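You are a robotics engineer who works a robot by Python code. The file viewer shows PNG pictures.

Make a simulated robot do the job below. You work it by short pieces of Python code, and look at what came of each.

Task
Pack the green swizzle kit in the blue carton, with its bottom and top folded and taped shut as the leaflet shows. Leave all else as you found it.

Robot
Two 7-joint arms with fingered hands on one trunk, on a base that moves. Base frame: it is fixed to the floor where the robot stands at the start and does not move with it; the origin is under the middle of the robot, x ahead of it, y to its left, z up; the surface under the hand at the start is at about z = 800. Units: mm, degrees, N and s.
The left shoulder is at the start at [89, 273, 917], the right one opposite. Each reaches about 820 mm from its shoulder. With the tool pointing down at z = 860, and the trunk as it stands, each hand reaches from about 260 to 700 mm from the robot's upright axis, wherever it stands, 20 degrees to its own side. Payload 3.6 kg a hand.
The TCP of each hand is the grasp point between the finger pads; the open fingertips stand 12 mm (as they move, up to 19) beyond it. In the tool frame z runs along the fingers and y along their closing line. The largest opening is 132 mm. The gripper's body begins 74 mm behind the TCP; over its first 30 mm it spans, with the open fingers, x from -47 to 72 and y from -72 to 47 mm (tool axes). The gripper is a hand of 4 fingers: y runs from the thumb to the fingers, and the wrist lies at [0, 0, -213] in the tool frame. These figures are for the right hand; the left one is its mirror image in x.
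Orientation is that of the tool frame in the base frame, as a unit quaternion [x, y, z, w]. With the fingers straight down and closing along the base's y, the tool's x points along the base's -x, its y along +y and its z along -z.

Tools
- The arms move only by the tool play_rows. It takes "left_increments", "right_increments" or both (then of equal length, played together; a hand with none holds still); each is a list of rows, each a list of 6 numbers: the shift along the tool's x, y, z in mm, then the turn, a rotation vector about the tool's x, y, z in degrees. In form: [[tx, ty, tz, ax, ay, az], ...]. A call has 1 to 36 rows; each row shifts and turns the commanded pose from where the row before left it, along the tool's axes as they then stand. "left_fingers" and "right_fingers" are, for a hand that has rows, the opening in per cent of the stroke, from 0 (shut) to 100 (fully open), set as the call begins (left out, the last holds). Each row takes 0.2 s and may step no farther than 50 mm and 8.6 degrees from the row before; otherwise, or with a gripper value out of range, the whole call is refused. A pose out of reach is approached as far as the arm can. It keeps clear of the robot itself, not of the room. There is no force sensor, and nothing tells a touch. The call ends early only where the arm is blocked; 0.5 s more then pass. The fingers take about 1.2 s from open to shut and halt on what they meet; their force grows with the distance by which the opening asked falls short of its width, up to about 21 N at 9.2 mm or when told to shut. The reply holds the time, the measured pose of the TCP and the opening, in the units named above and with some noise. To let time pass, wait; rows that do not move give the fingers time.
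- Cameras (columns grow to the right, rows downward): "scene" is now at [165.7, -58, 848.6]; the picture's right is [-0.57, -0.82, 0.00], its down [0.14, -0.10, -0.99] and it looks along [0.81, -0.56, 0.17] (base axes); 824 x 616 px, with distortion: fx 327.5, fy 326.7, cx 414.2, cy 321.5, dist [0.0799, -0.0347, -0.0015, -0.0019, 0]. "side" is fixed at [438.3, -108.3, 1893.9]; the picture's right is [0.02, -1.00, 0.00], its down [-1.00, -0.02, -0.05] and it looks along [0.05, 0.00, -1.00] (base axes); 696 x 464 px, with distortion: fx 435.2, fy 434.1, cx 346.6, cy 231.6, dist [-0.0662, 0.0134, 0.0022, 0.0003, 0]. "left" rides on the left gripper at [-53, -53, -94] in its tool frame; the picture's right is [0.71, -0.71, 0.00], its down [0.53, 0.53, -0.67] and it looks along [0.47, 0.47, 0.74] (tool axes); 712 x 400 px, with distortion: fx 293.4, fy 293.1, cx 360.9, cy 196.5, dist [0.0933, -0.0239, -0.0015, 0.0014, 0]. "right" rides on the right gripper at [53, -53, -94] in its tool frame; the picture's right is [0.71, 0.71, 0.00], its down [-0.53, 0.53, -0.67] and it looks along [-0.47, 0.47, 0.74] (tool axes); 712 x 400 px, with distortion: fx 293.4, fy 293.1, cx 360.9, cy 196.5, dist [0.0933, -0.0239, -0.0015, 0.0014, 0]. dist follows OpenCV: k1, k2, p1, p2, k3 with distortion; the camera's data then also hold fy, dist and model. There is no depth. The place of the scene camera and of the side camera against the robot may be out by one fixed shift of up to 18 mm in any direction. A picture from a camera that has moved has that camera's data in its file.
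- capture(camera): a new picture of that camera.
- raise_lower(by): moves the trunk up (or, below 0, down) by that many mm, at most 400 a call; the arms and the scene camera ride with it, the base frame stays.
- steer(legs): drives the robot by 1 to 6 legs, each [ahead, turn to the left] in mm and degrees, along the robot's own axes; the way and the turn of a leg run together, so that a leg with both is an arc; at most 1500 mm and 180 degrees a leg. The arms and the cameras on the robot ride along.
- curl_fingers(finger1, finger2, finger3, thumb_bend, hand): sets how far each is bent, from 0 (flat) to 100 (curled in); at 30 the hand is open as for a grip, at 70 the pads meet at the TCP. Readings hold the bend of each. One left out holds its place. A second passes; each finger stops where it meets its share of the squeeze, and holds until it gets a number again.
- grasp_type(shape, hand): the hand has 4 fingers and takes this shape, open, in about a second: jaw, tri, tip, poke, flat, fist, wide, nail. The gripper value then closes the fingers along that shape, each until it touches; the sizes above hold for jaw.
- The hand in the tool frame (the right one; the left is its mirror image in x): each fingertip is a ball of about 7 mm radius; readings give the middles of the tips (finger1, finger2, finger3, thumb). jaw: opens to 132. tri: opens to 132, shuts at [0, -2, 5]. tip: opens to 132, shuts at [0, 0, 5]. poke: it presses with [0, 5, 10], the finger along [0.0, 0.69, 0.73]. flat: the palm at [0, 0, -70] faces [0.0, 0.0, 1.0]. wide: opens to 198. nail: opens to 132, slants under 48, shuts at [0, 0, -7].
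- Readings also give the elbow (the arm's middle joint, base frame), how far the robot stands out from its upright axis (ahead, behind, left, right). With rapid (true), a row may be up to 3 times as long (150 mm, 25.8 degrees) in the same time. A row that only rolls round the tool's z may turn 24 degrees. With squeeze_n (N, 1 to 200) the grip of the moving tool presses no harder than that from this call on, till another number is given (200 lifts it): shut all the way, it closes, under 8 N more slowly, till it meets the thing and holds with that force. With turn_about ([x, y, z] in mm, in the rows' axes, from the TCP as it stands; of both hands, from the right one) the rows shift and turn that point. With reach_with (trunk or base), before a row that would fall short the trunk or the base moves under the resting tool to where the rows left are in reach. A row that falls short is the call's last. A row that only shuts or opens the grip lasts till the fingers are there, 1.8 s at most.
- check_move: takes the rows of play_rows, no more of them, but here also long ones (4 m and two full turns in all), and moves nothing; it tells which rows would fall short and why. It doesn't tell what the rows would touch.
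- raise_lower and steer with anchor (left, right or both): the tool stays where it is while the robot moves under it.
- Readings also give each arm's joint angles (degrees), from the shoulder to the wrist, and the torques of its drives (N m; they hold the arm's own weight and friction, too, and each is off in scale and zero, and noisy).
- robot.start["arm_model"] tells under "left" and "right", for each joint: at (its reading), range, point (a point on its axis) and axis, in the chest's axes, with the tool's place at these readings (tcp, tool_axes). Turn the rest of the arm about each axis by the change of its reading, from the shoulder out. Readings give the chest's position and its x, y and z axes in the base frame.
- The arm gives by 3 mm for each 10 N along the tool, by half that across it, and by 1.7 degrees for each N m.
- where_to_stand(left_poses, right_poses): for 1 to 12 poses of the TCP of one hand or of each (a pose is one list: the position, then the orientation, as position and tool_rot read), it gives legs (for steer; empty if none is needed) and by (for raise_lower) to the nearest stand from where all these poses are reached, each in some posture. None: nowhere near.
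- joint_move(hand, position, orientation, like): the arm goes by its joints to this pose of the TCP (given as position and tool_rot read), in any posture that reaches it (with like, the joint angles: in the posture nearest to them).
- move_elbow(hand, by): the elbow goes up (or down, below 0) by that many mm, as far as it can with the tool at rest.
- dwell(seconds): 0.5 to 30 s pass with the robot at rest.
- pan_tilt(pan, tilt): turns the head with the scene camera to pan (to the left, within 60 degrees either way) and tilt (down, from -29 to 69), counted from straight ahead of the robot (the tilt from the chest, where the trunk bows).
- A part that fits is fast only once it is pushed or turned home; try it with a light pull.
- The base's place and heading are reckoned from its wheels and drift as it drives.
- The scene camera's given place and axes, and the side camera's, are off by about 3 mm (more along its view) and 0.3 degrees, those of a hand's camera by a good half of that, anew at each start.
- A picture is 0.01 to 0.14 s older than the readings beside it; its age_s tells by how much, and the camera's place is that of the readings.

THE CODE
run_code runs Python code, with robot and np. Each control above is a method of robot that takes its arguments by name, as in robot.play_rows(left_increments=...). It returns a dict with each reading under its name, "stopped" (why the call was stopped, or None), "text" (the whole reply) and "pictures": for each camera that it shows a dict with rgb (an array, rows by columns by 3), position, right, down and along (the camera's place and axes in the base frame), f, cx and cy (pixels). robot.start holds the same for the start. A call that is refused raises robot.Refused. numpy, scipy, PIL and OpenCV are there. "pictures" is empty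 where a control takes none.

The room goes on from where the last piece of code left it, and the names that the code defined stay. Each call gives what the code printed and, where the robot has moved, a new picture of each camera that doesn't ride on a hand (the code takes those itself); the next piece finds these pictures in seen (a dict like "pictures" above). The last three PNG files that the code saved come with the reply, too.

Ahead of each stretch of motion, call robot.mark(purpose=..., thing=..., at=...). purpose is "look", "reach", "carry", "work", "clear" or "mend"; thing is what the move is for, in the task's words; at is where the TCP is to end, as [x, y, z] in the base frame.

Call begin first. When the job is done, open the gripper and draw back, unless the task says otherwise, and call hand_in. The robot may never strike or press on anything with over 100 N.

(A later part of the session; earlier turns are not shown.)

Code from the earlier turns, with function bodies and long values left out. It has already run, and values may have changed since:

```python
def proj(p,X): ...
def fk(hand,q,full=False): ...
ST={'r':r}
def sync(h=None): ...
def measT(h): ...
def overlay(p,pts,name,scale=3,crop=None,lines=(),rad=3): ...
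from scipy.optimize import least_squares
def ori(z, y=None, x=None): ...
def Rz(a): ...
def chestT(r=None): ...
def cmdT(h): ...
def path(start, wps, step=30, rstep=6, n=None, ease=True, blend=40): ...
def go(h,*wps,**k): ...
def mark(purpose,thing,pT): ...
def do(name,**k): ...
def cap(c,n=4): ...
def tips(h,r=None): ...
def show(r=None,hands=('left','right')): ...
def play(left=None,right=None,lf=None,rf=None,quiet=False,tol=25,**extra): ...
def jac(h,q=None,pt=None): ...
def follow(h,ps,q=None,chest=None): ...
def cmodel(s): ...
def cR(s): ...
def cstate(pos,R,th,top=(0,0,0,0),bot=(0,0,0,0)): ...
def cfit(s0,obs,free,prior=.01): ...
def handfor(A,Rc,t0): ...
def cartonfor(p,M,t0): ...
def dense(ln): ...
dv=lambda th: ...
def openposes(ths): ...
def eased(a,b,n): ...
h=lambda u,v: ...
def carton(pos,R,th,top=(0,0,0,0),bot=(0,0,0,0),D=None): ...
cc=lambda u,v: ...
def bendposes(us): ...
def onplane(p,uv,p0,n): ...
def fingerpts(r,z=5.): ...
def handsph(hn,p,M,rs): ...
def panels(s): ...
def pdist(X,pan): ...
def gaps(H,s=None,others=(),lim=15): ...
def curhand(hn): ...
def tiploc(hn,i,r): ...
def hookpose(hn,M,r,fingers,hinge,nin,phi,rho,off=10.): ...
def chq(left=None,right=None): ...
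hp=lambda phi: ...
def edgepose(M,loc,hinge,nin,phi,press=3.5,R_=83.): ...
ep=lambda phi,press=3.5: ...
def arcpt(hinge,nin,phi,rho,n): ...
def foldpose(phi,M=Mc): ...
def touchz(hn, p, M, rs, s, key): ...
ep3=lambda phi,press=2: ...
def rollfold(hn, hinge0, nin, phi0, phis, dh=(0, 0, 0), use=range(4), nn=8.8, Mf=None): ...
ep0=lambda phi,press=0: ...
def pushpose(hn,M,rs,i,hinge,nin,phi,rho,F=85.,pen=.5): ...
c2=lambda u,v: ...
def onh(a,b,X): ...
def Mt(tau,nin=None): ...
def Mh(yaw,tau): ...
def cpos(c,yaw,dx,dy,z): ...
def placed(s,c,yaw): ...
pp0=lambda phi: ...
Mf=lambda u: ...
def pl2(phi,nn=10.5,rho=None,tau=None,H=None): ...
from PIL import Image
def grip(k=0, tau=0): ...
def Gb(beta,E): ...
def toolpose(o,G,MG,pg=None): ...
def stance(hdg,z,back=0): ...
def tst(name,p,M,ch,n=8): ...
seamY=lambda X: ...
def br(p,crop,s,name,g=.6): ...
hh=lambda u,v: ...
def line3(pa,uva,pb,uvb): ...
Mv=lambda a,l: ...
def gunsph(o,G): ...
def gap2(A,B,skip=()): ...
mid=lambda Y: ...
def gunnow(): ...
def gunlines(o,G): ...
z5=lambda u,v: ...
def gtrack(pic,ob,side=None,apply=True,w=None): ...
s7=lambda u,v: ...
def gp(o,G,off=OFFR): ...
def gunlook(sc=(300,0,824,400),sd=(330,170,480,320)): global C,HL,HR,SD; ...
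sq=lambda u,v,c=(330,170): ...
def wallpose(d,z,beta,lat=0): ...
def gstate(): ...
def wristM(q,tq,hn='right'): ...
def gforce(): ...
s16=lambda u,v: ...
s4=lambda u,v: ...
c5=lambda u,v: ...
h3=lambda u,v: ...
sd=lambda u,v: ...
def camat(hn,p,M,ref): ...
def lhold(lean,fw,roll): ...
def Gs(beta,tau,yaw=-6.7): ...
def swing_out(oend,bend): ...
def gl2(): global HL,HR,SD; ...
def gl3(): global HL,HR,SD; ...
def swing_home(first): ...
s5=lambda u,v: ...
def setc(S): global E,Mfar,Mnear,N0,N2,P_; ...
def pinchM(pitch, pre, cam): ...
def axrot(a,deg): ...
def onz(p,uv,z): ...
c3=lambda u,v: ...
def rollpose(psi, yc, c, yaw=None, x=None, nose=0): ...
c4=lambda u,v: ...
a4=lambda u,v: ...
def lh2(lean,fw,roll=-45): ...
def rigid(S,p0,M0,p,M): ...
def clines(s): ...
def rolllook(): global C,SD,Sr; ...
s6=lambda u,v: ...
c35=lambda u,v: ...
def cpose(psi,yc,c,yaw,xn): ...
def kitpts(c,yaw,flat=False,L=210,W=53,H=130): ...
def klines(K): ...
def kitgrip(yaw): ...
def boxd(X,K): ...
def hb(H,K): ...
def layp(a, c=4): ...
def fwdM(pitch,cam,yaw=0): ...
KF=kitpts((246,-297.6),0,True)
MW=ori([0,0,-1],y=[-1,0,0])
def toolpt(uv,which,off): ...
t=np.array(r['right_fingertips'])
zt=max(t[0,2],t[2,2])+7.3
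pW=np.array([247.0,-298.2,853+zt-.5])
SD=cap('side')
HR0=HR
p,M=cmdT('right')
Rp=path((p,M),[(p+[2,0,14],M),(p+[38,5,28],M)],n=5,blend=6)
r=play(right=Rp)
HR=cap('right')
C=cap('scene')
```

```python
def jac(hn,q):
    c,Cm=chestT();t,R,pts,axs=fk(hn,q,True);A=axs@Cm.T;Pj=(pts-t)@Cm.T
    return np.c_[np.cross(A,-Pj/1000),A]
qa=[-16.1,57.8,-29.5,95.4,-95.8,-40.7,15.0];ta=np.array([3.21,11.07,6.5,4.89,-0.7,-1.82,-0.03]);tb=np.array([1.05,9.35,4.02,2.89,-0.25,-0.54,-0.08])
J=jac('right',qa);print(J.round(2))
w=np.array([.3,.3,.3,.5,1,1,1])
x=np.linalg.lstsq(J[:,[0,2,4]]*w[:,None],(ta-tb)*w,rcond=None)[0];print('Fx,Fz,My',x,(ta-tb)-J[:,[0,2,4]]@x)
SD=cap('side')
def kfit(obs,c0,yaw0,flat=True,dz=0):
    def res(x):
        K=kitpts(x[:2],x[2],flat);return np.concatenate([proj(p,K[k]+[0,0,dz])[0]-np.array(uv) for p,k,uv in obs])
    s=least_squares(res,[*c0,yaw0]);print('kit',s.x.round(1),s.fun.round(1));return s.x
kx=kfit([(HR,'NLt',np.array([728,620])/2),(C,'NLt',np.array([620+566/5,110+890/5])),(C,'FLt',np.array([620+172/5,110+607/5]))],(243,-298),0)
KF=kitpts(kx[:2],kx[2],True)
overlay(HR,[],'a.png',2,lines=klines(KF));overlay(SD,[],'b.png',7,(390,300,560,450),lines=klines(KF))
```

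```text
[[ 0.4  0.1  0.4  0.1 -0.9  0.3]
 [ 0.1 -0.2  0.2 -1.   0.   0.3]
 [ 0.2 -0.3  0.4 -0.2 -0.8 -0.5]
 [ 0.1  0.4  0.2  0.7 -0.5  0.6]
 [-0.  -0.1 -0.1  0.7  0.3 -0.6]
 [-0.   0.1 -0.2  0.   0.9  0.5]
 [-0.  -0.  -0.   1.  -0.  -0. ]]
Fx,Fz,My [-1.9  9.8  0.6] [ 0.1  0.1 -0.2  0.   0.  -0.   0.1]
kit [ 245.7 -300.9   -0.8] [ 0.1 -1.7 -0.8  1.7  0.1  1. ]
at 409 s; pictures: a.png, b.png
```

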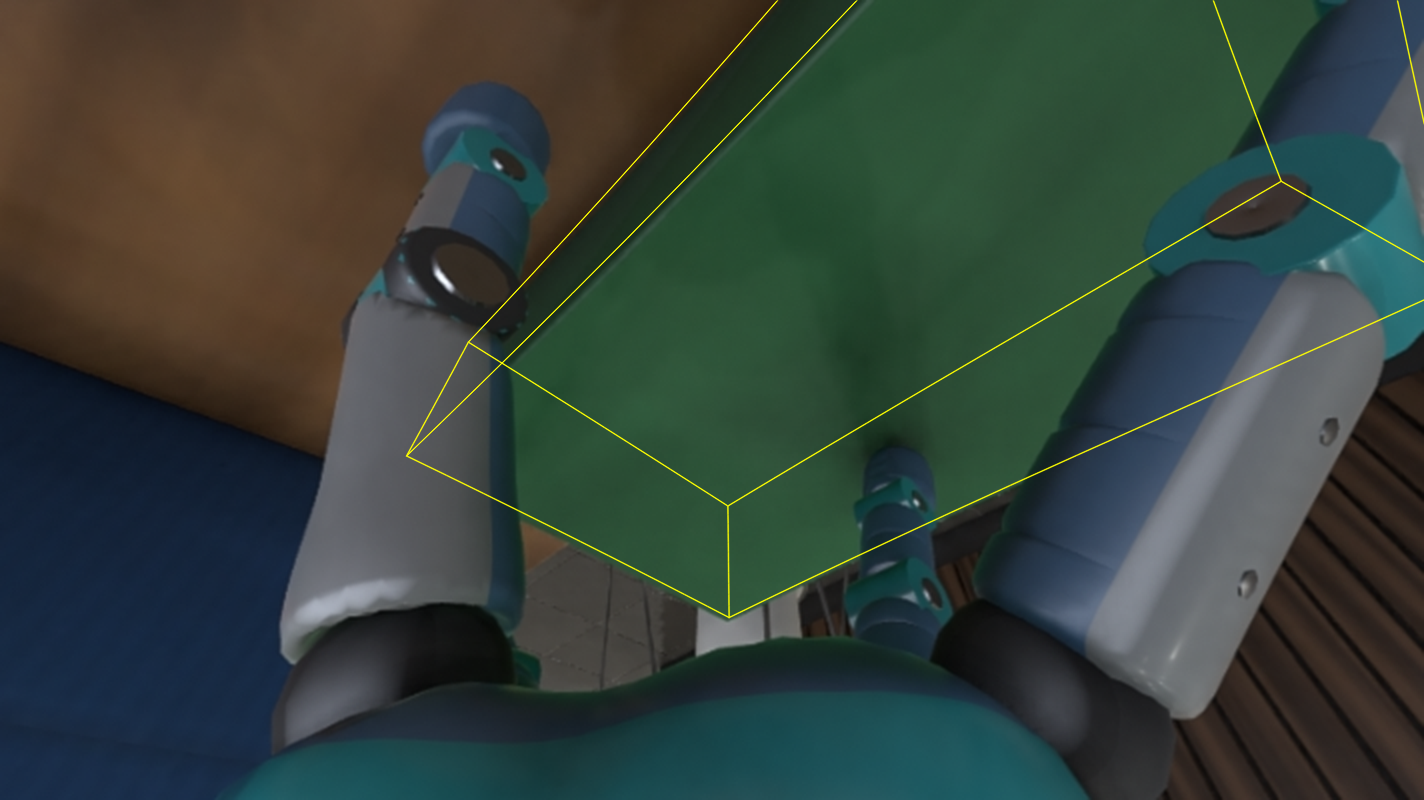

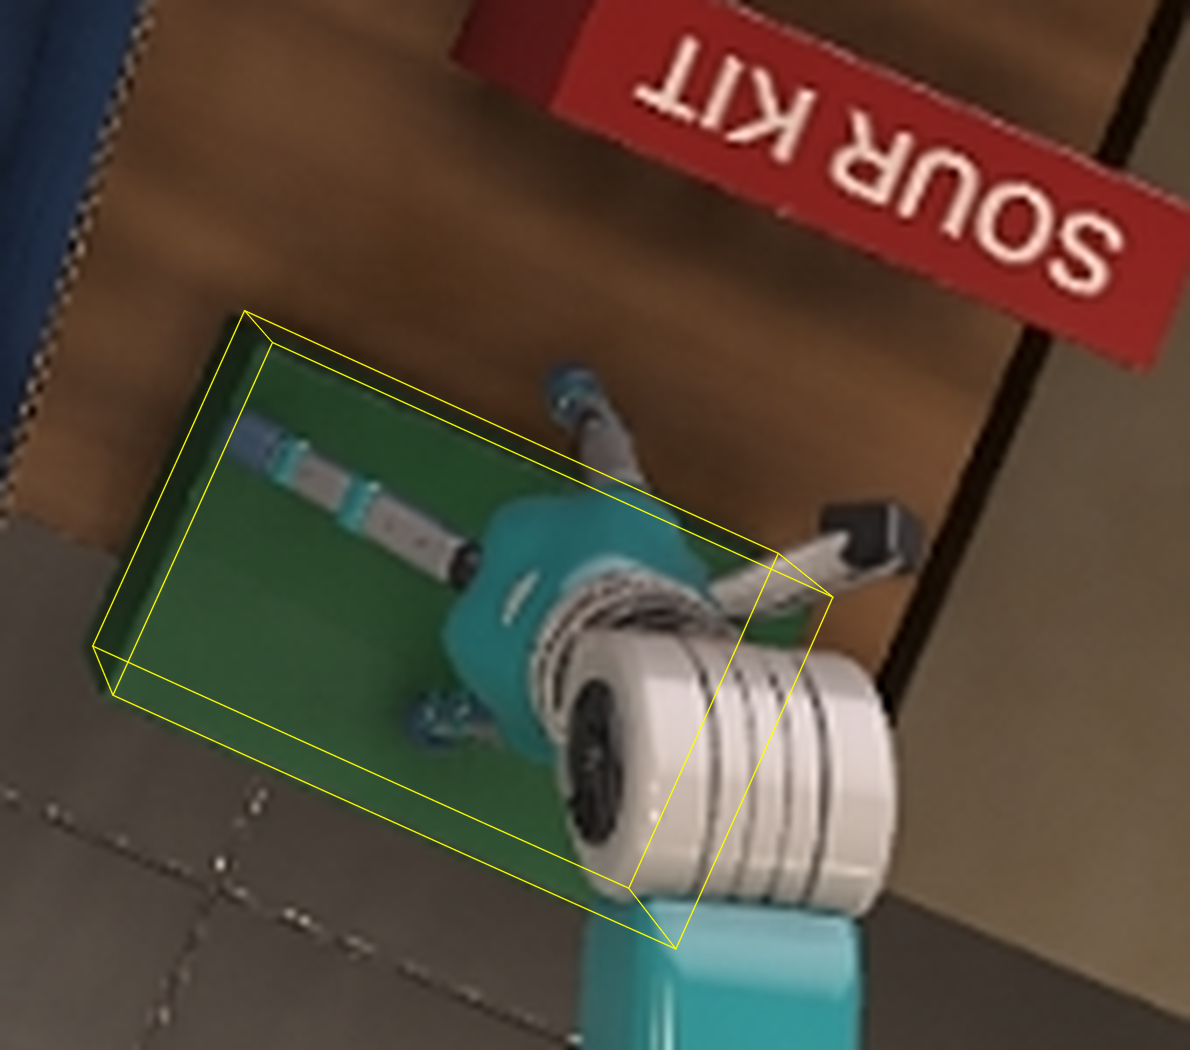

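```python
HR=cap('right',8)
br(HR,(230,0,530,330),4,'a.png',.7)
for z in(852,853,854):
    print(z,[onz(HR,np.array(uv)/2,z)[:2].round(1).tolist() for uv in((873,0),(512,362),(728,620),(1010,487),(522,523))])
```

```text
852 [[307.7, -351.4], [309.3, -245.5], [178.8, -191.7], [177.9, -308.8], [271.1, -189.9]]
853 [[308.0, -351.3], [309.6, -246.4], [180.2, -193.1], [179.3, -309.1], [271.7, -191.3]]
854 [[308.3, -351.3], [309.8, -247.3], [181.6, -194.5], [180.7, -309.5], [272.3, -192.7]]
at 409 s; pictures: a.png
```

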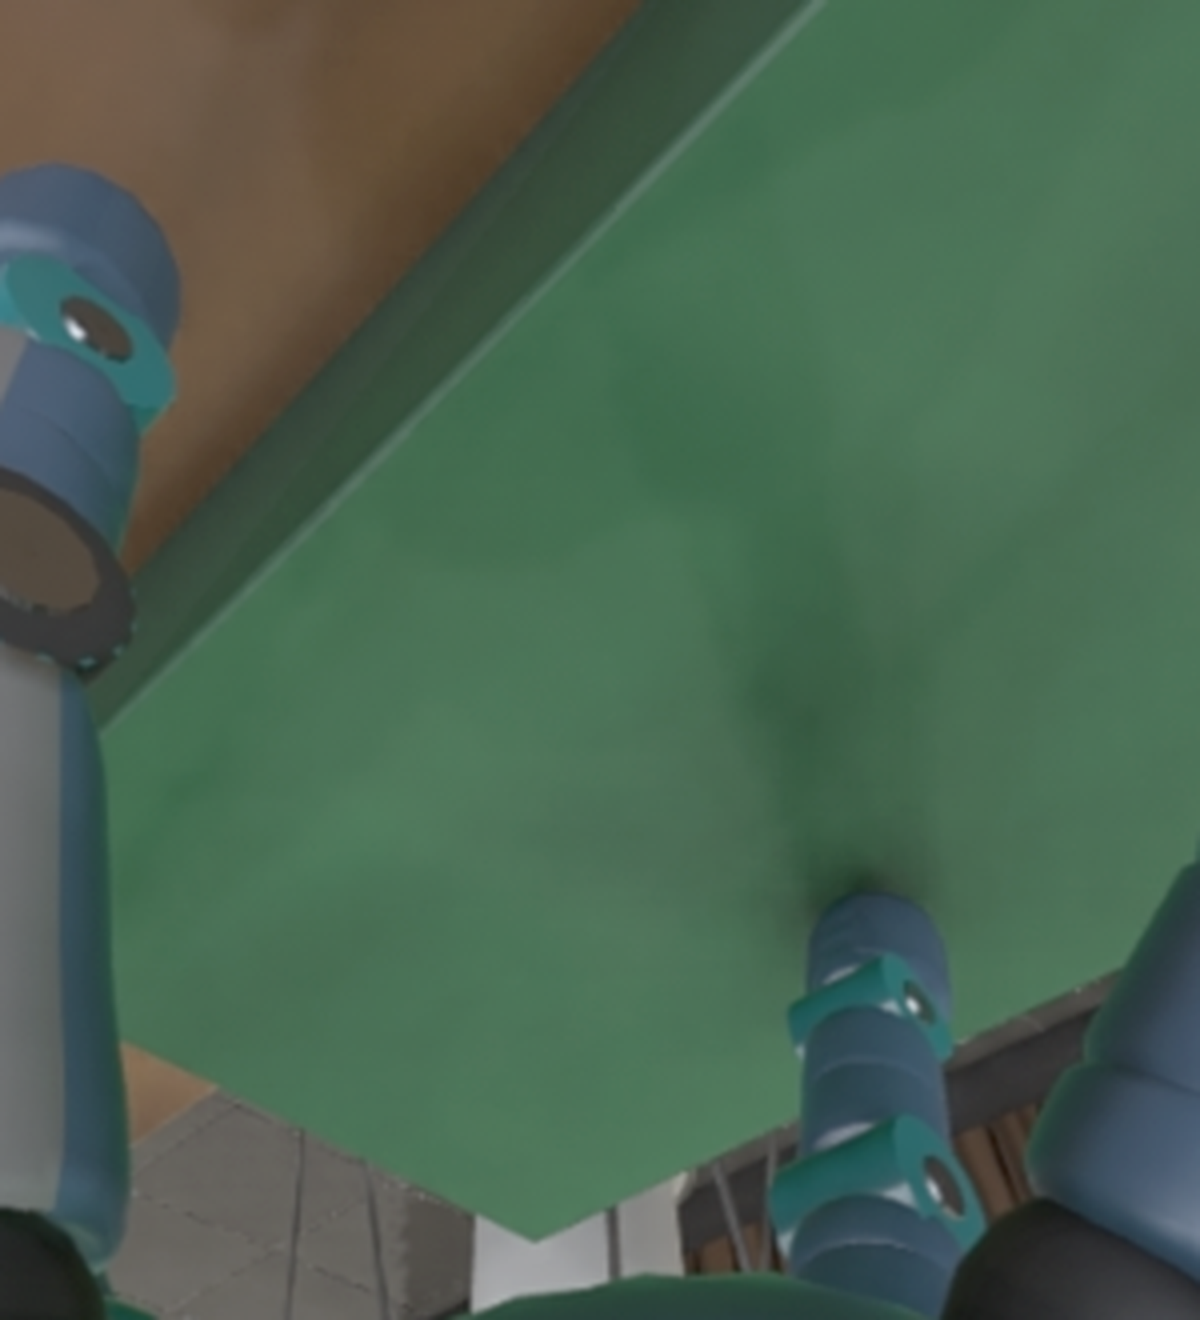

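```python
import inspect
show()
```

```text
t 409.4 stopped None []
left T [ 149.4  190.  1118.3] x [-0.7, -0.68, 0.23] y [-0.7, 0.57, -0.43] z [0.16, -0.46, -0.87] w 12.1 jaw [66.0, 66.0, 65.0, 66.0]
   err [-0.6 -0.  -1.7] [-0.1 -0.4  0.3] q [96.2, 45.0, -71.4, 115.6, -85.2, 61.4, 46.7] elb [  70.5  571.8 1301.4] leaf 284 tq [12.11, 3.08, 5.8, -1.65, -0.11, -0.23, 0.03]
right T [ 285.5 -293.9  872.6] x [-0.0, -1.0, 0.0] y [-1.0, 0.0, 0.0] z [-0.0, -0.0, -1.0] w 104.1 fingers [0.0, 34.0, 0.0, 30.0]
   err [ 0.5 -0.7  0. ] [-0.1  0.1 -0. ] q [46.3, 67.7, -52.6, 73.9, 81.1, -78.7, -162.6] elb [   4.5 -350.2 1149.3] leaf 458 tq [11.57, 9.74, 5.3, 1.06, -0.13, 0.04, 0.02]
chest [-231.4  171.7 1208.8] heading 3.9
at 409 s; pictures: none, as the robot has not moved
```

```python
S=cap('side');HR=cap('right');SC=cap('scene')
print(KF.keys() if isinstance(KF,dict) else KF)
overlay(S,tips('right'),'a.png',scale=4,crop=(270,150,560,380),lines=klines(KF))
overlay(HR,tips('right'),'b.png',scale=2,lines=klines(KF))
overlay(SC,tips('right'),'c.png',scale=1.6,lines=klines(KF))
print(tips('right').round(1))
```

```text
dict_keys(['NLb', 'NLt', 'NRb', 'NRt', 'FLb', 'FLt', 'FRb', 'FRt'])
[[ 286.  -396.8  889.5]
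 [ 221.8 -293.4  862.9]
 [ 285.6 -195.   884.9]
 [ 337.4 -293.2  859.6]]
at 409 s; pictures: a.png, b.png, c.png
```

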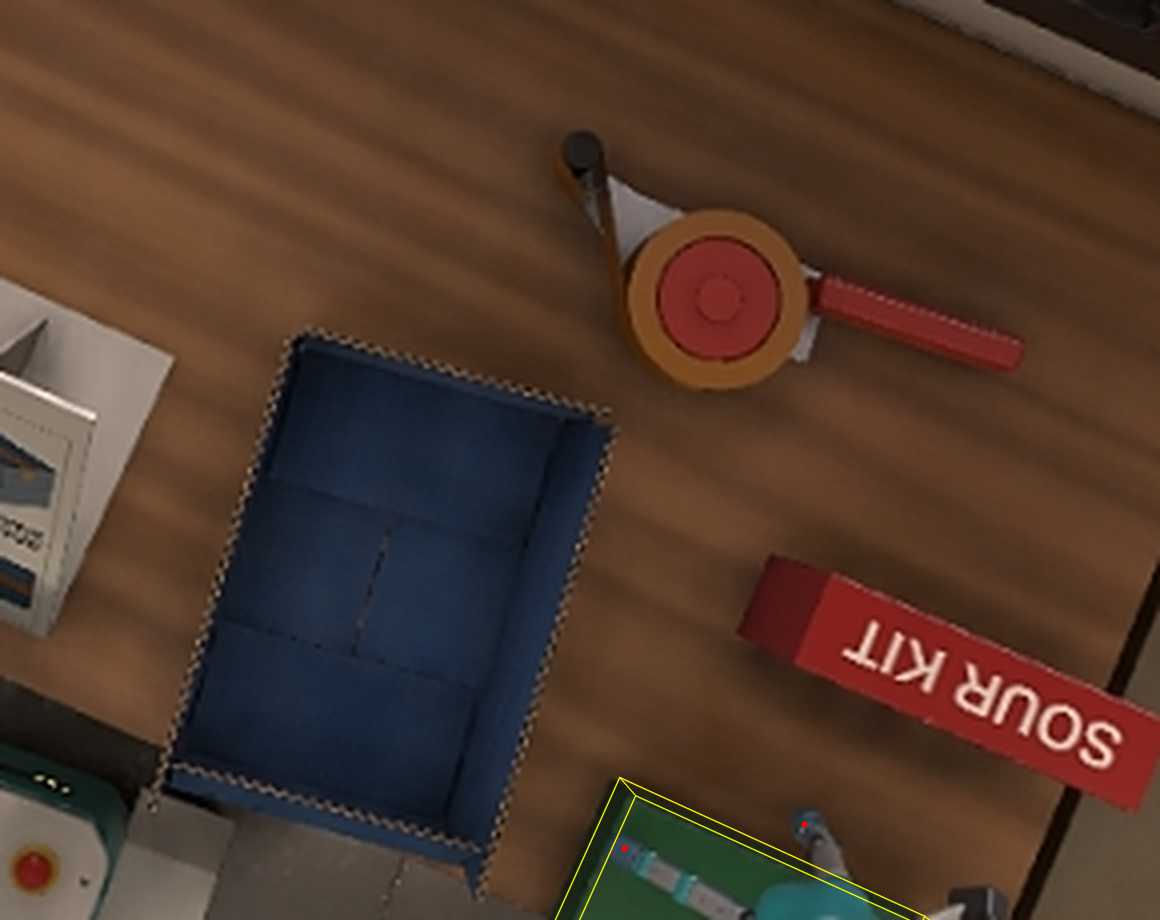

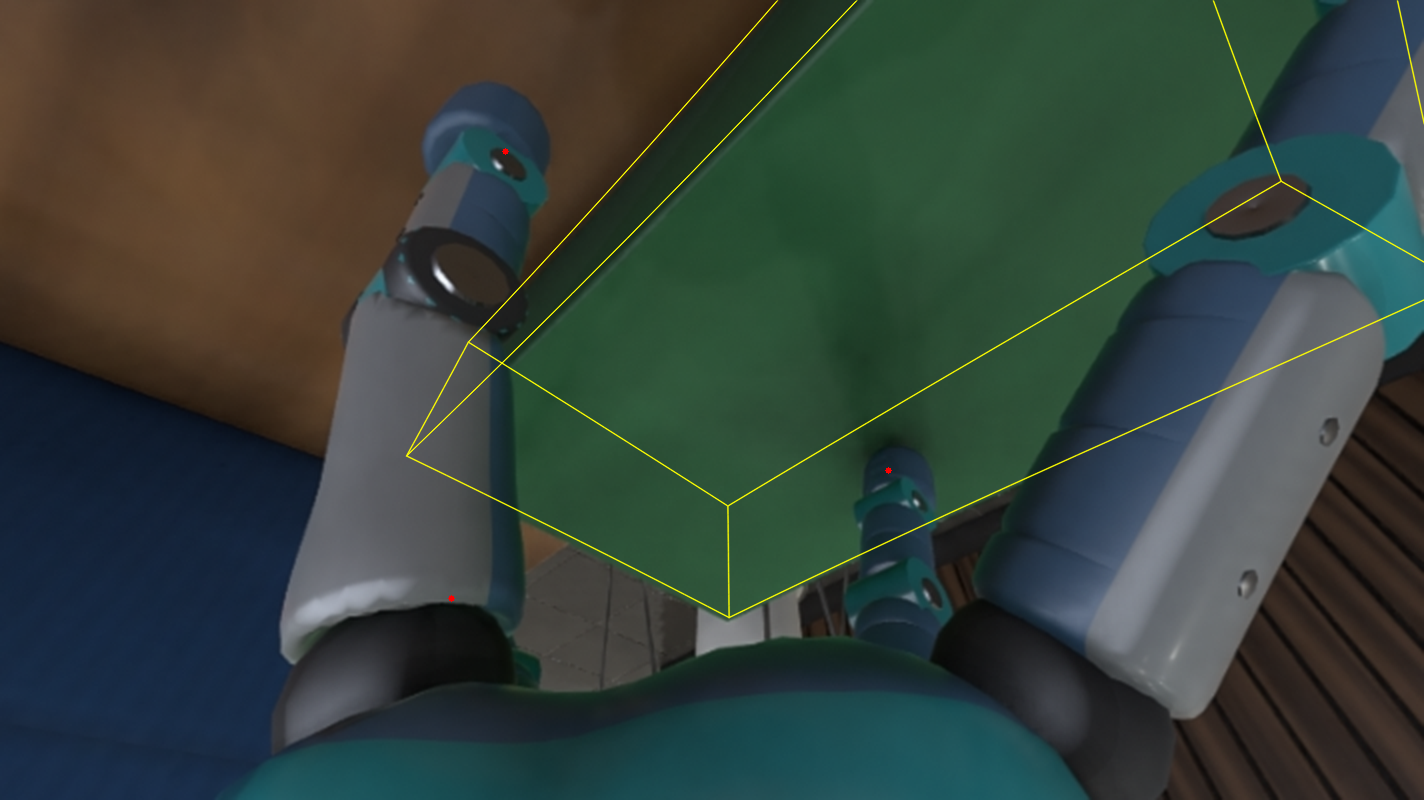

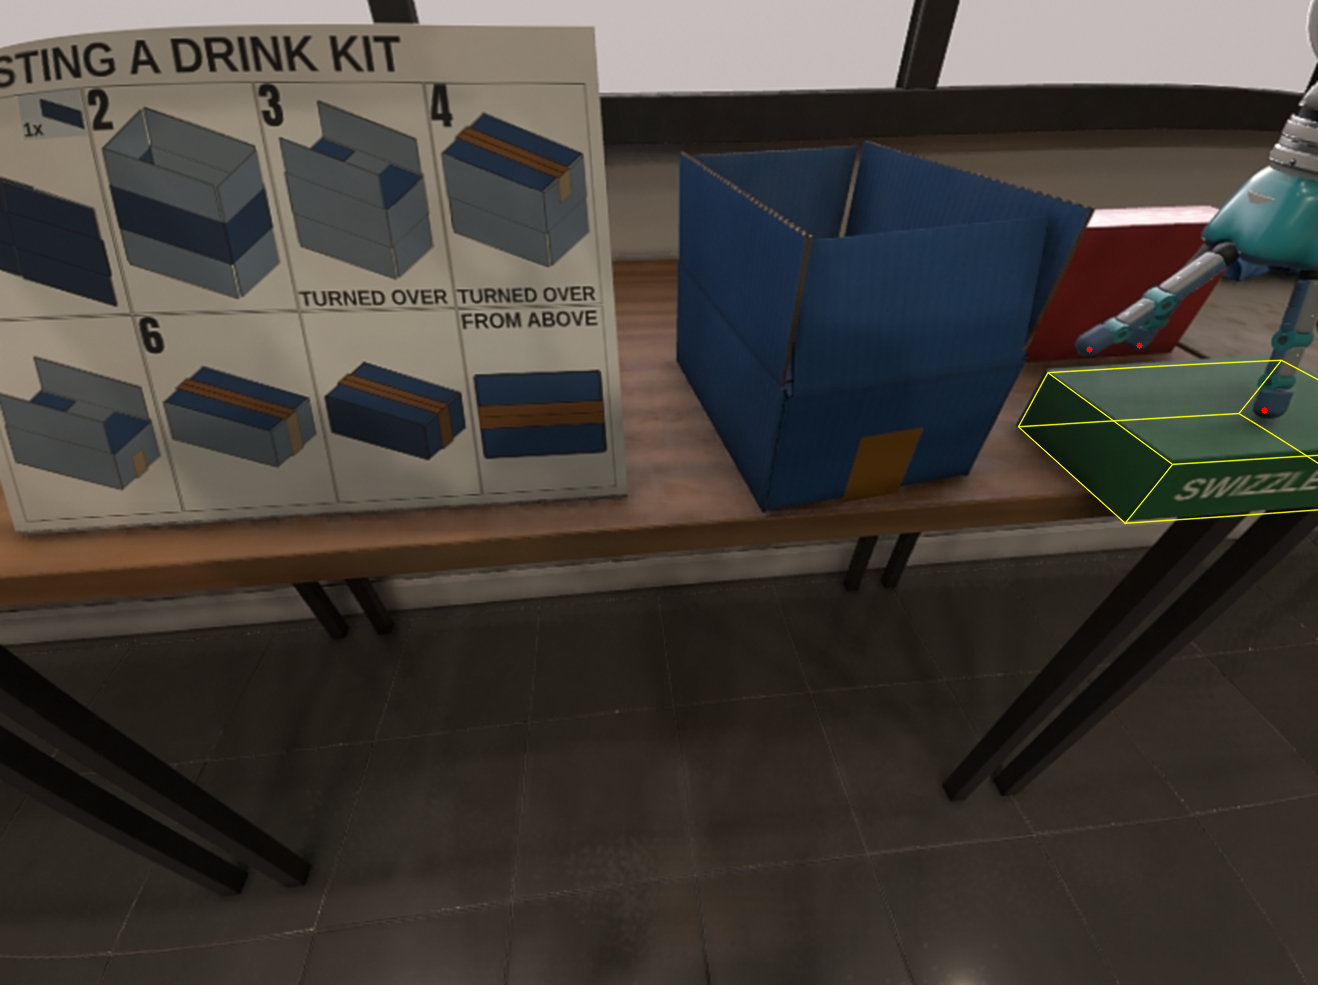

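```python
for r_ in (65,72,80,96): print(r_,[(np.round(q,1).tolist(),rad) for q,rad in fingerpts(r_)])
mark('mend','green swizzle kit',[244.2,-298,852])
do('curl_fingers',finger1=8,finger2=20,finger3=8,thumb_bend=20,hand='right')
print(np.array(ST['r']['right_fingertips']).round(1));show(hands=['right'])
```

```text
65 [([65.0, 5.0], 8.5), ([68.5, -3.8], 8.5), ([72.1, -12.6], 8), ([65.3, -27.1], 9), ([58.6, -41.5], 11), ([50.7, -54.7], 10), ([42.9, -67.8], 10), ([35.0, -81.0], 11)]
72 [([72.0, 5.0], 8.5), ([75.0, -4.0], 8.5), ([78.0, -13.0], 8), ([69.6, -28.1], 9), ([61.2, -43.2], 11), ([52.5, -55.8], 10), ([43.7, -68.4], 10), ([35.0, -81.0], 11)]
80 [([80.0, 5.0], 8.5), ([81.8, -4.3], 8.5), ([83.6, -13.7], 8), ([73.5, -29.3], 9), ([63.4, -44.9], 11), ([54.0, -56.9], 10), ([44.5, -69.0], 10), ([35.0, -81.0], 11)]
96 [([96.0, 5.0], 8.5), ([95.2, -4.5], 8.5), ([94.3, -13.9], 8), ([80.6, -30.9], 9), ([66.9, -47.8], 11), ([56.3, -58.9], 10), ([45.6, -69.9], 10), ([35.0, -81.0], 11)]
[[ 93.5   0.1  -8.8]
 [ -0.2  79.2   2.9]
 [-94.3  -0.3  -8.1]
 [ -0.1 -83.1   0.2]]
t 410.6 stopped None []
right T [ 285.3 -293.9  872.8] x [-0.0, -1.0, 0.0] y [-1.0, 0.0, -0.0] z [0.0, -0.0, -1.0] w 110.8 fingers [8.0, 24.0, 8.0, 28.0]
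   err [ 0.3 -0.7  0.2] [-0.1 -0.1 -0.1] q [46.2, 67.8, -52.6, 74.1, 81.1, -78.6, -162.5] elb [   4.5 -350.2 1149.3] leaf 458 tq [11.38, 10.14, 5.41, 0.82, -0.05, 0.07, -0.03]
chest [-231.7  171.7 1208.8] heading 3.9
at 411 s; pictures: scene, side
```

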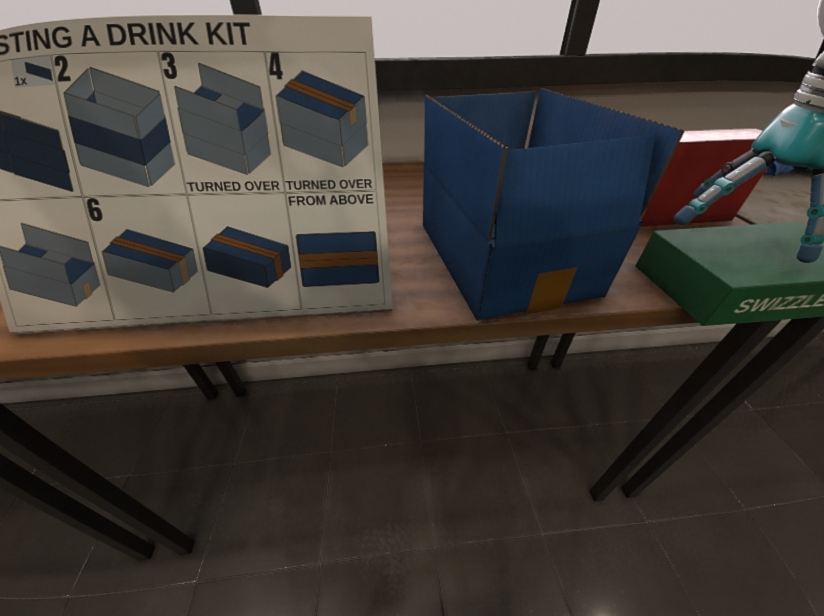

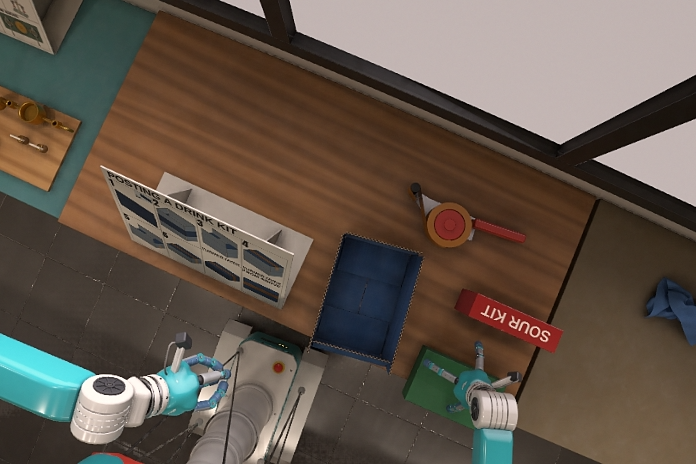

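```python
sync()
print(np.array(ST['r']['right_fingertips']).round(1))
Mw=Rz(-.6)@ori([0,0,-1],y=[-1,0,0])
P=go('right',([247,-298,871],Mw),([244.2,-298,866],Mw),([244.2,-298,851],Mw),step=14,blend=5)
c=chq(right=P);print(len(P),c);assert c.startswith('every')
play(right=P)
print(np.array(ST['r']['right_fingertips']).round(1));print(tips('right').round(1))
HR=cap('right');overlay(HR,tips('right'),'b.png',scale=2,lines=klines(KF))
```

```text
[[ 93.5   0.1  -8.8]
 [ -0.2  79.2   2.9]
 [-94.3  -0.3  -8.1]
 [ -0.1 -83.1   0.2]]
6 every row is in reach
t 412.3 stopped None []
right T [ 244.6 -297.2  851.3] x [-0.01, -1.0, 0.0] y [-1.0, 0.01, -0.0] z [0.0, -0.0, -1.0] w 110.9 fingers [8.0, 20.0, 8.0, 13.0]
   err [0.4 0.8 0.3] [-0.2 -0.1  0.1] q [40.1, 72.9, -53.7, 83.3, 81.4, -73.4, -158.1] elb [ -22.  -373.5 1153.8] leaf 463 tq [9.14, 10.27, 5.04, 0.82, 0.0, 0.15, -0.04]
chest [-230.1  173.7 1209.1] heading 3.9
[[ 94.9   0.5  -8.9]
 [ -0.3  82.9  -0.1]
 [-95.5   0.   -8.7]
 [ -0.1 -83.1   0.2]]
[[ 243.2 -392.   860.6]
 [ 161.7 -296.1  851.2]
 [ 245.4 -201.6  859.6]
 [ 327.7 -297.8  851.3]]
at 412 s; pictures: scene, side, b.png
```

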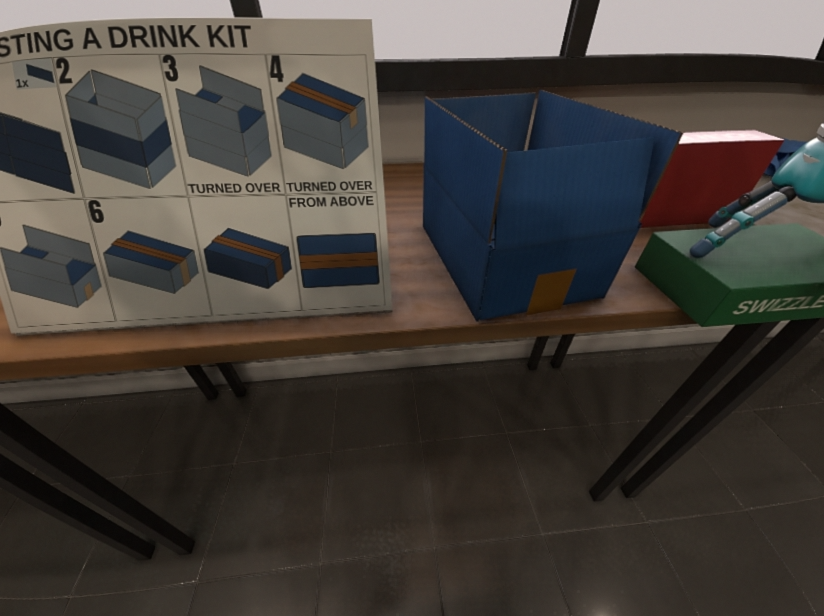

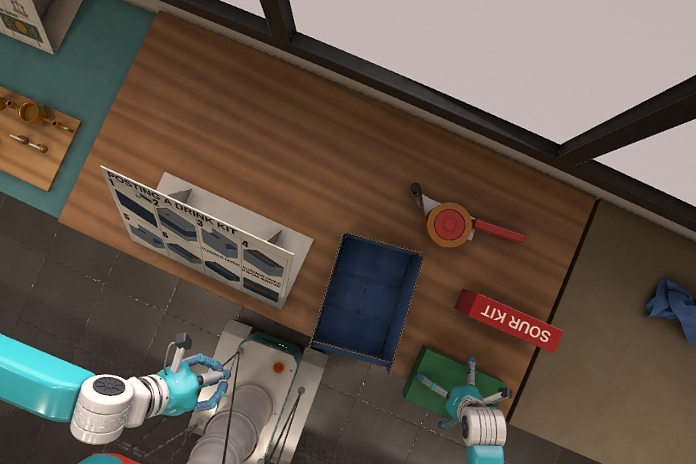

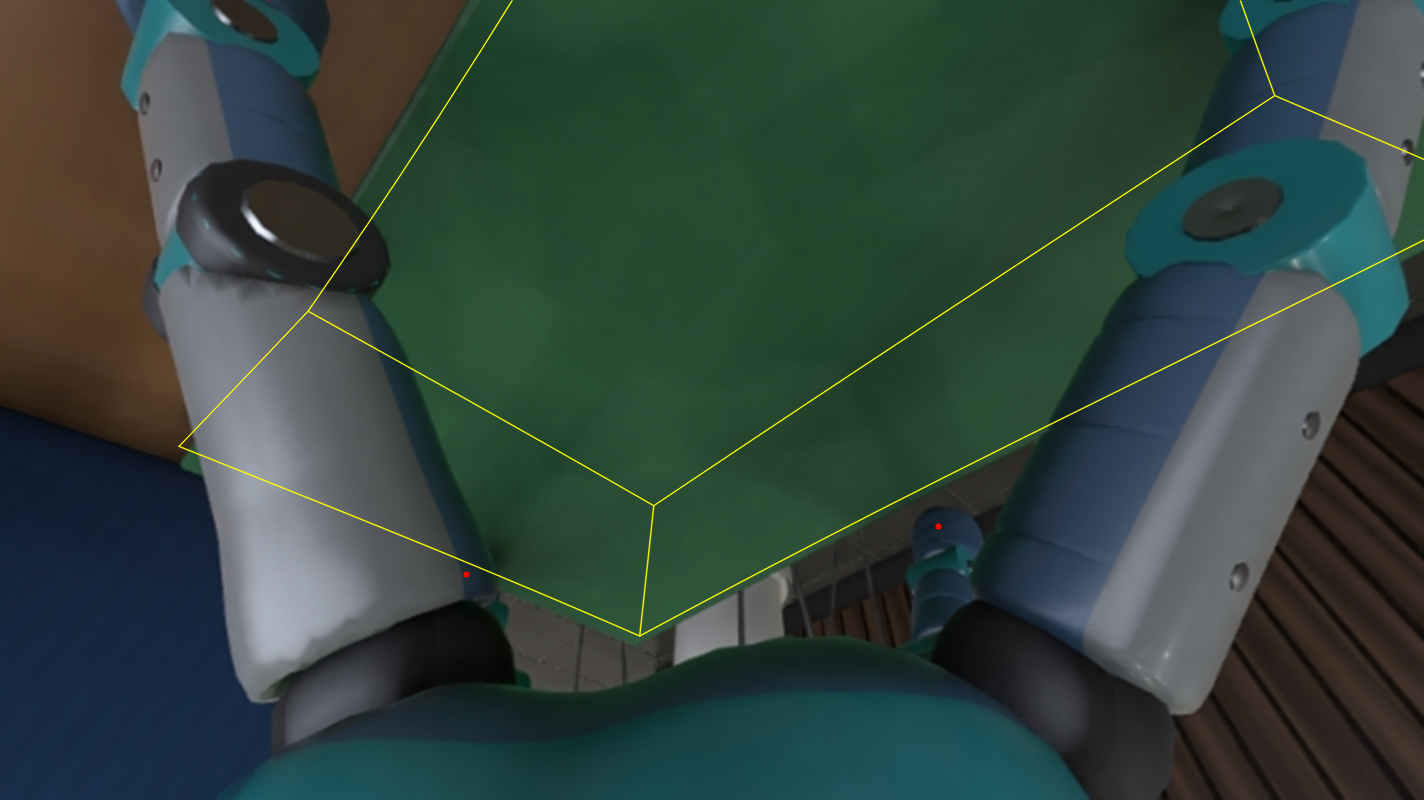

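```python
print(onz(HR,(90,232),853).round(1),onz(HR,(320,322),853).round(1),onz(HR,(236,1),853).round(1),onz(HR,(510,224),853).round(1))
do('grasp_type',shape='tip',hand='right')
print(np.array(ST['r']['right_fingertips']).round(1))
play(right=[cmdT('right')],rf=0)
print(np.array(ST['r']['right_fingertips']).round(1));print(tips('right').round(1));print(ST['r']['text'][:900])
HR=cap('right');overlay(HR,tips('right'),'b.png',scale=2,lines=klines(KF))
```

```text
[ 310.  -190.2  853. ] [ 177.8 -190.5  853. ] [ 309.  -316.9  853. ] [ 177.2 -326.5  853. ]
[[ 95.9   0.1  -8.6]
 [ -0.6  74.2   4.4]
 [-95.   -0.3  -7.3]
 [ -0.3 -73.2   5.1]]
t 413.9 stopped None []
right T [ 244.8 -298.4  852. ] x [-0.01, -1.0, -0.0] y [-1.0, 0.01, -0.0] z [0.0, 0.0, -1.0] w 128.7 tip [7.0, 32.0, 7.0, 31.0]
   err [ 0.6 -0.4  1. ] [ 0.  -0.2  0.2] q [40.0, 73.0, -53.5, 83.3, 81.6, -73.3, -158.3] elb [ -22.6 -372.9 1153.1] leaf 465 tq [8.71, 9.65, 4.38, 0.48, -0.03, -0.28, -0.04]
chest [-229.8  173.7 1209.1] heading 3.9
[[ 94.6   0.2  -9.3]
 [  0.3  69.1   6.3]
 [-94.1  -0.2  -6.4]
 [ -0.1 -69.3   5.9]]
[[ 243.9 -393.   861.2]
 [ 175.7 -298.2  845.5]
 [ 245.7 -204.3  858.5]
 [ 314.1 -298.8  846.3]]
time: 413.9
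left_position: [203.3, 116.5, 1118.4]
left_tool_rot: [-0.2, 0.946, -0.244, -0.071]
left_width: 12.1
left_shape: jaw
left_bend: [66.0, 66.0, 65.0, 66.0]
left_fingertips: [[-14.5, 0.4, 6.6], [0.2, 12.2, 5.8], [14.5, -0.4, 5.7], [0.1, -12.7, 4.5]]
left_joint angles: [96.1, 45.0, -71.6, 115.7, -85.5, 61.3, 46.7]
left_joint torques: [12.34, 3.3, 5.36, -1.52, -0.15, -0.25, 0.05]
left_elbow: [282.1, 501.3, 1301.5]
right_position: [95.7, -369.5, 852.0]
right_tool_rot: [-0.545, 0.839, -0.001, 0.001]
right_width: 128.7
right_shape: tip
right_bend: [7.0, 32.0, 7.0, 31.0]
right_fingertips: [[94.6, 0.2, -9.3], [0.3, 69.1, 6.3], [-94.1, -0.2, -6.4], [-0.1, -69.3, 5.9]]
right_joint angles: [40.0, 73.0, -53.5, 83.3, 81.6, -73.3, -158.3]
right_joint torques: [8.71, 9.65, 4.38, 0.48, -0.03, -0.28, -0.04]
right_elbow: [-179.2, -330.9, 1153.1]
right joints allow a turn about the tool's z of: [33
at 414 s; pictures: scene, side, b.png
```

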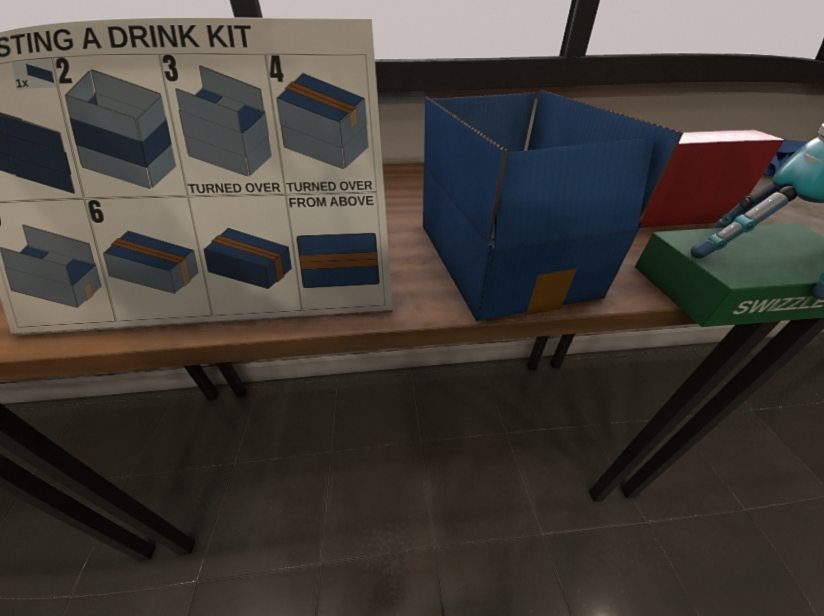

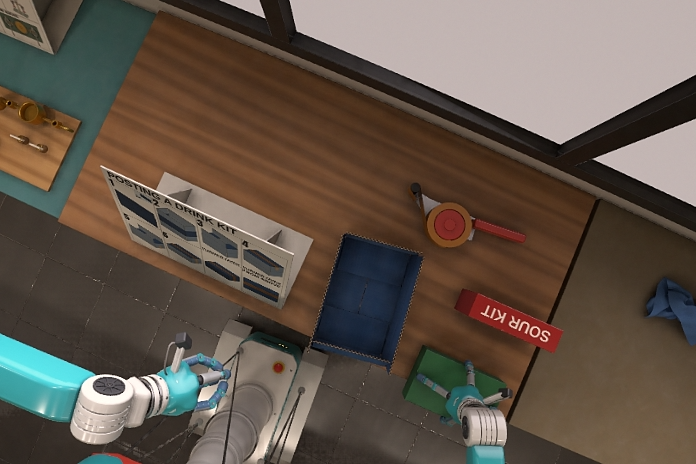

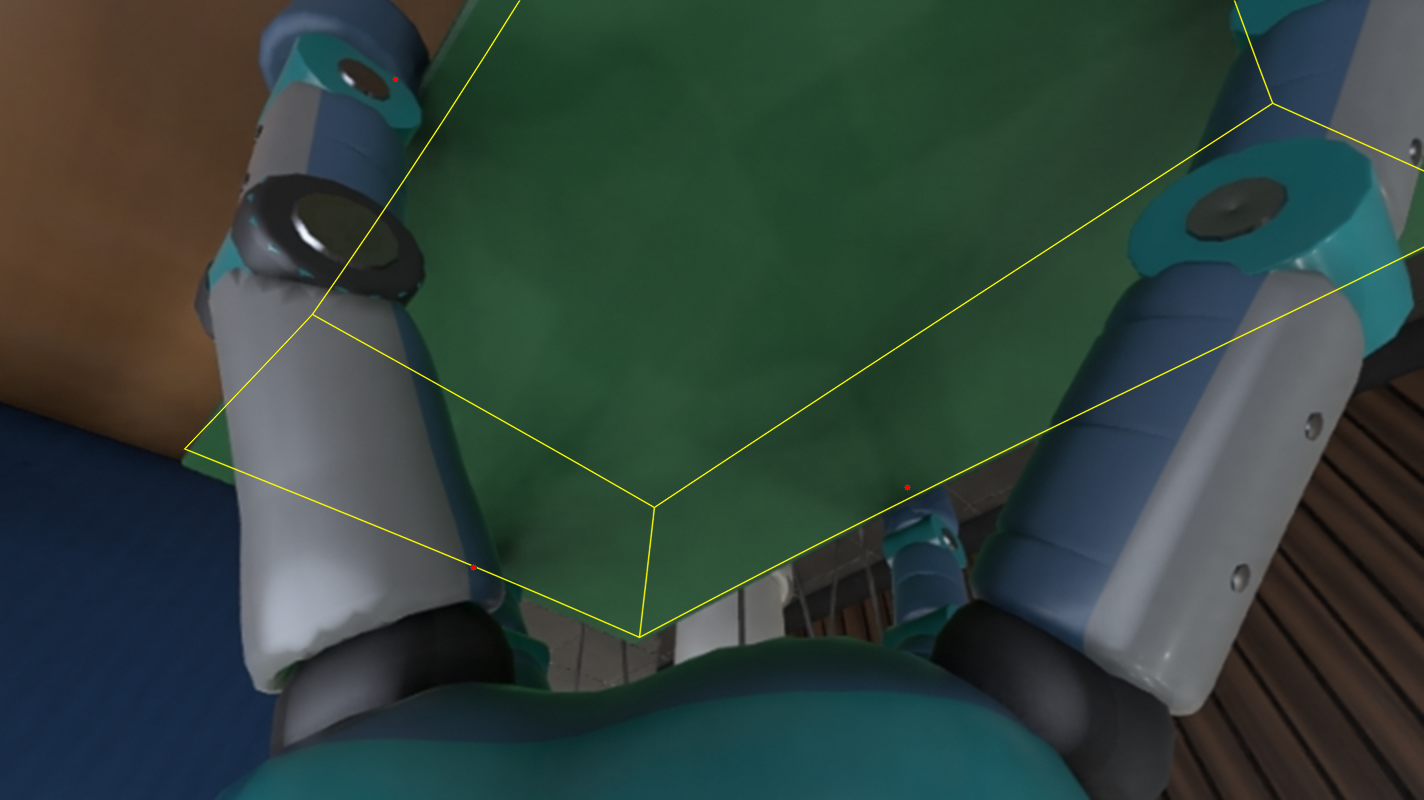

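```python
HR0=HR;pm0,Mm0=measT('right')
mark('carry','green swizzle kit',[256,-298,872])
P=go('right',([244.5,-298,860],Mw),([256,-298,872],Mw),n=6,blend=5)
play(right=P)
print(np.array(ST['r']['right_fingertips']).round(1))
HR=cap('right');pm,Mm=measT('right');KH={k:Mm0.T@(v-pm0) for k,v in KF.items()}
Kn=lambda p,M:{k:p+M@v for k,v in KH.items()}
overlay(HR,tips('right'),'b.png',scale=2,lines=klines(Kn(pm,Mm)))
```

```text
t 415.6 stopped None []
right T [ 256.3 -298.5  872.2] x [-0.01, -1.0, 0.0] y [-1.0, 0.01, -0.0] z [0.0, -0.0, -1.0] w 127.0 tip [9.0, 32.0, 10.0, 32.0]
   err [ 0.3 -0.5  0.2] [-0.2 -0.1  0.1] q [42.6, 72.8, -52.9, 82.0, 82.3, -76.3, -159.0] elb [ -17.6 -370.2 1158.8] leaf 465 tq [13.43, 11.4, 7.53, 0.71, 0.04, -0.03, -0.09]
chest [-230.2  170.5 1209.9] heading 3.9
[[ 92.4   0.   -7.4]
 [  0.3  69.1   6.3]
 [-91.9   0.   -5.7]
 [ -0.1 -69.5   6.3]]
at 416 s; pictures: scene, side, b.png
```

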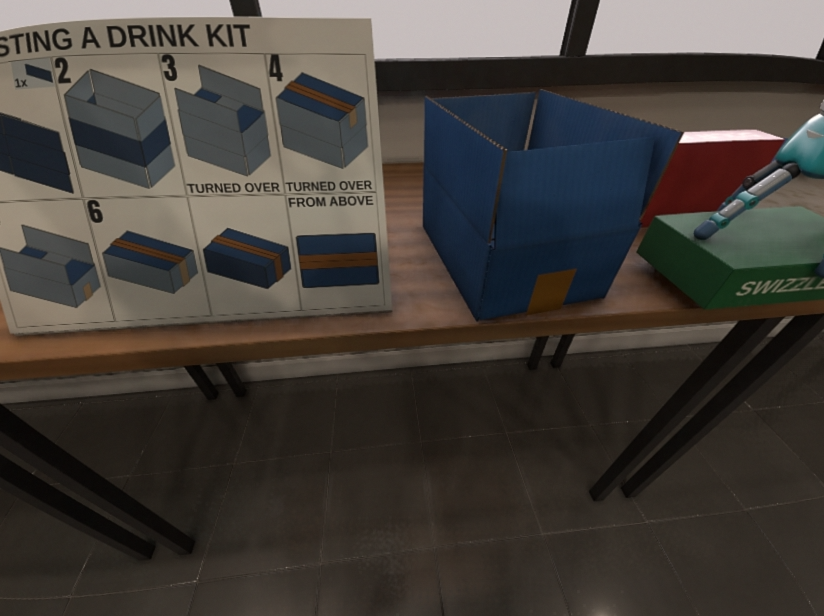

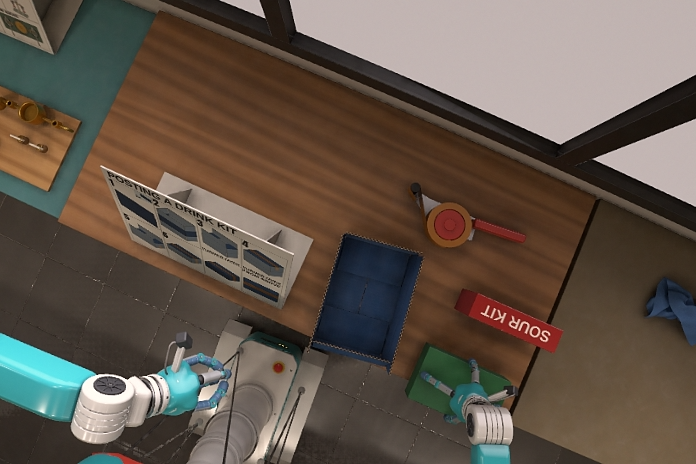

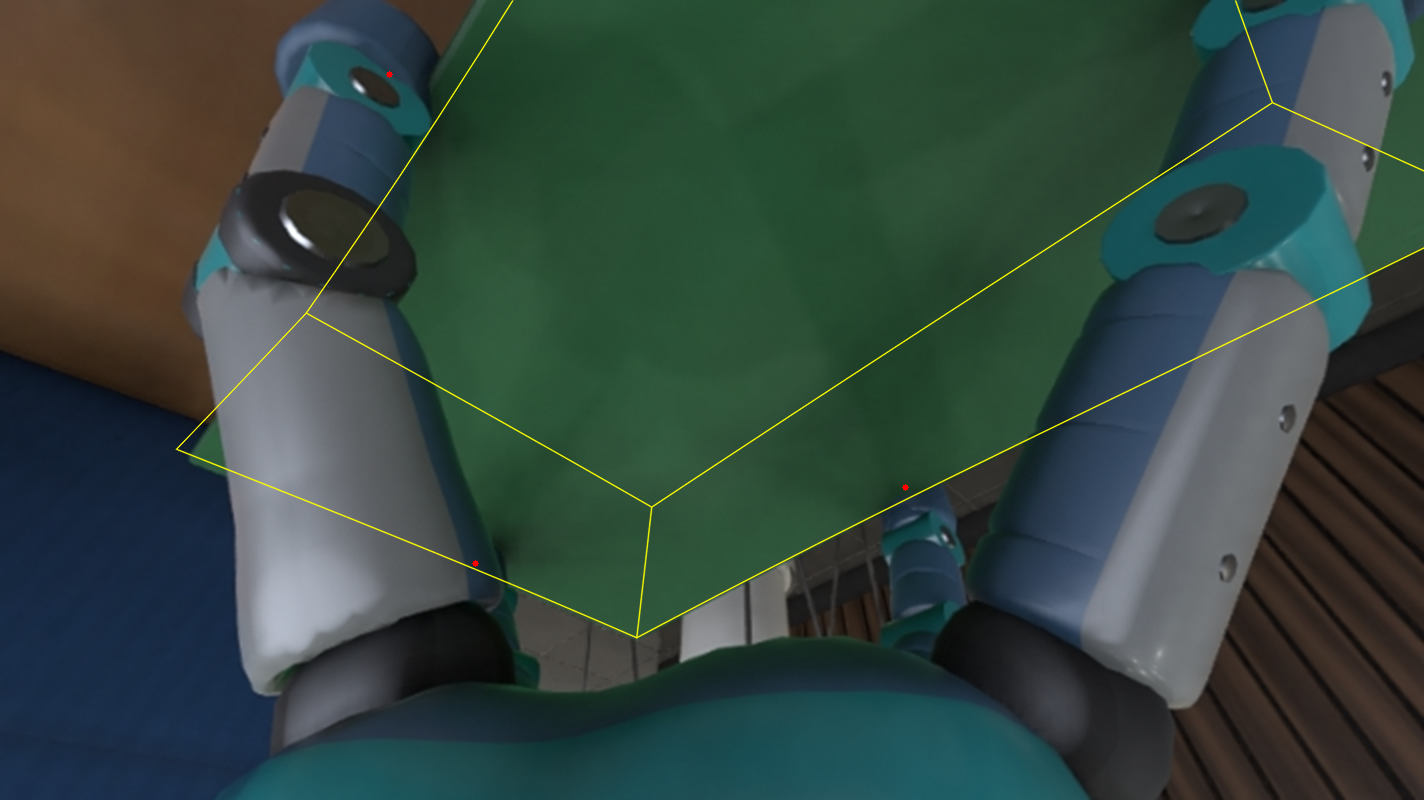

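```python
def edgepos(p):
    im=p['rgb'].astype(float);g=im[...,1]-im[...,0]
    out=[]
    for row in (5,15,25):
        s=g[row-1:row+2,205:265].mean(0);k=np.where(s>(s[:5].mean()+s[-8:].mean())/2)[0];i=k[k>8][0];m=(s[:5].mean()+s[-8:].mean())/2
        out.append(205+i-1+(m-s[i-1])/(s[i]-s[i-1]))
    for col in (350,380,500):
        s=g[200:330,col-1:col+2].mean(1);k=np.where(s<12)[0];i=k[0]
        out.append(200+i-1+(s[i-1]-12)/(s[i-1]-s[i]))
    return np.round(out,1)
print(edgepos(HR0),edgepos(HR))
do('dwell',seconds=2.5)
HR2=cap('right');print(edgepos(HR2));print(np.array(ST['r']['right_fingertips']).round(1),ST['r']['right_width'],ST['r']['time'])
overlay(HR2,tips('right'),'b.png',scale=2,lines=klines(Kn(*measT('right'))))
```

```text
[229.8 225.9 220.9 304.8 289.2 228.4] [234.  230.9 225.9 303.3 287.5 226.9]
[233.9 230.8 225.5 303.2 287.4 226.9]
[[ 92.4   0.   -7.4]
 [  0.3  69.1   6.3]
 [-91.9   0.   -5.7]
 [ -0.1 -69.5   6.3]] 127.0 418.1
at 418 s; pictures: scene, side, b.png
```

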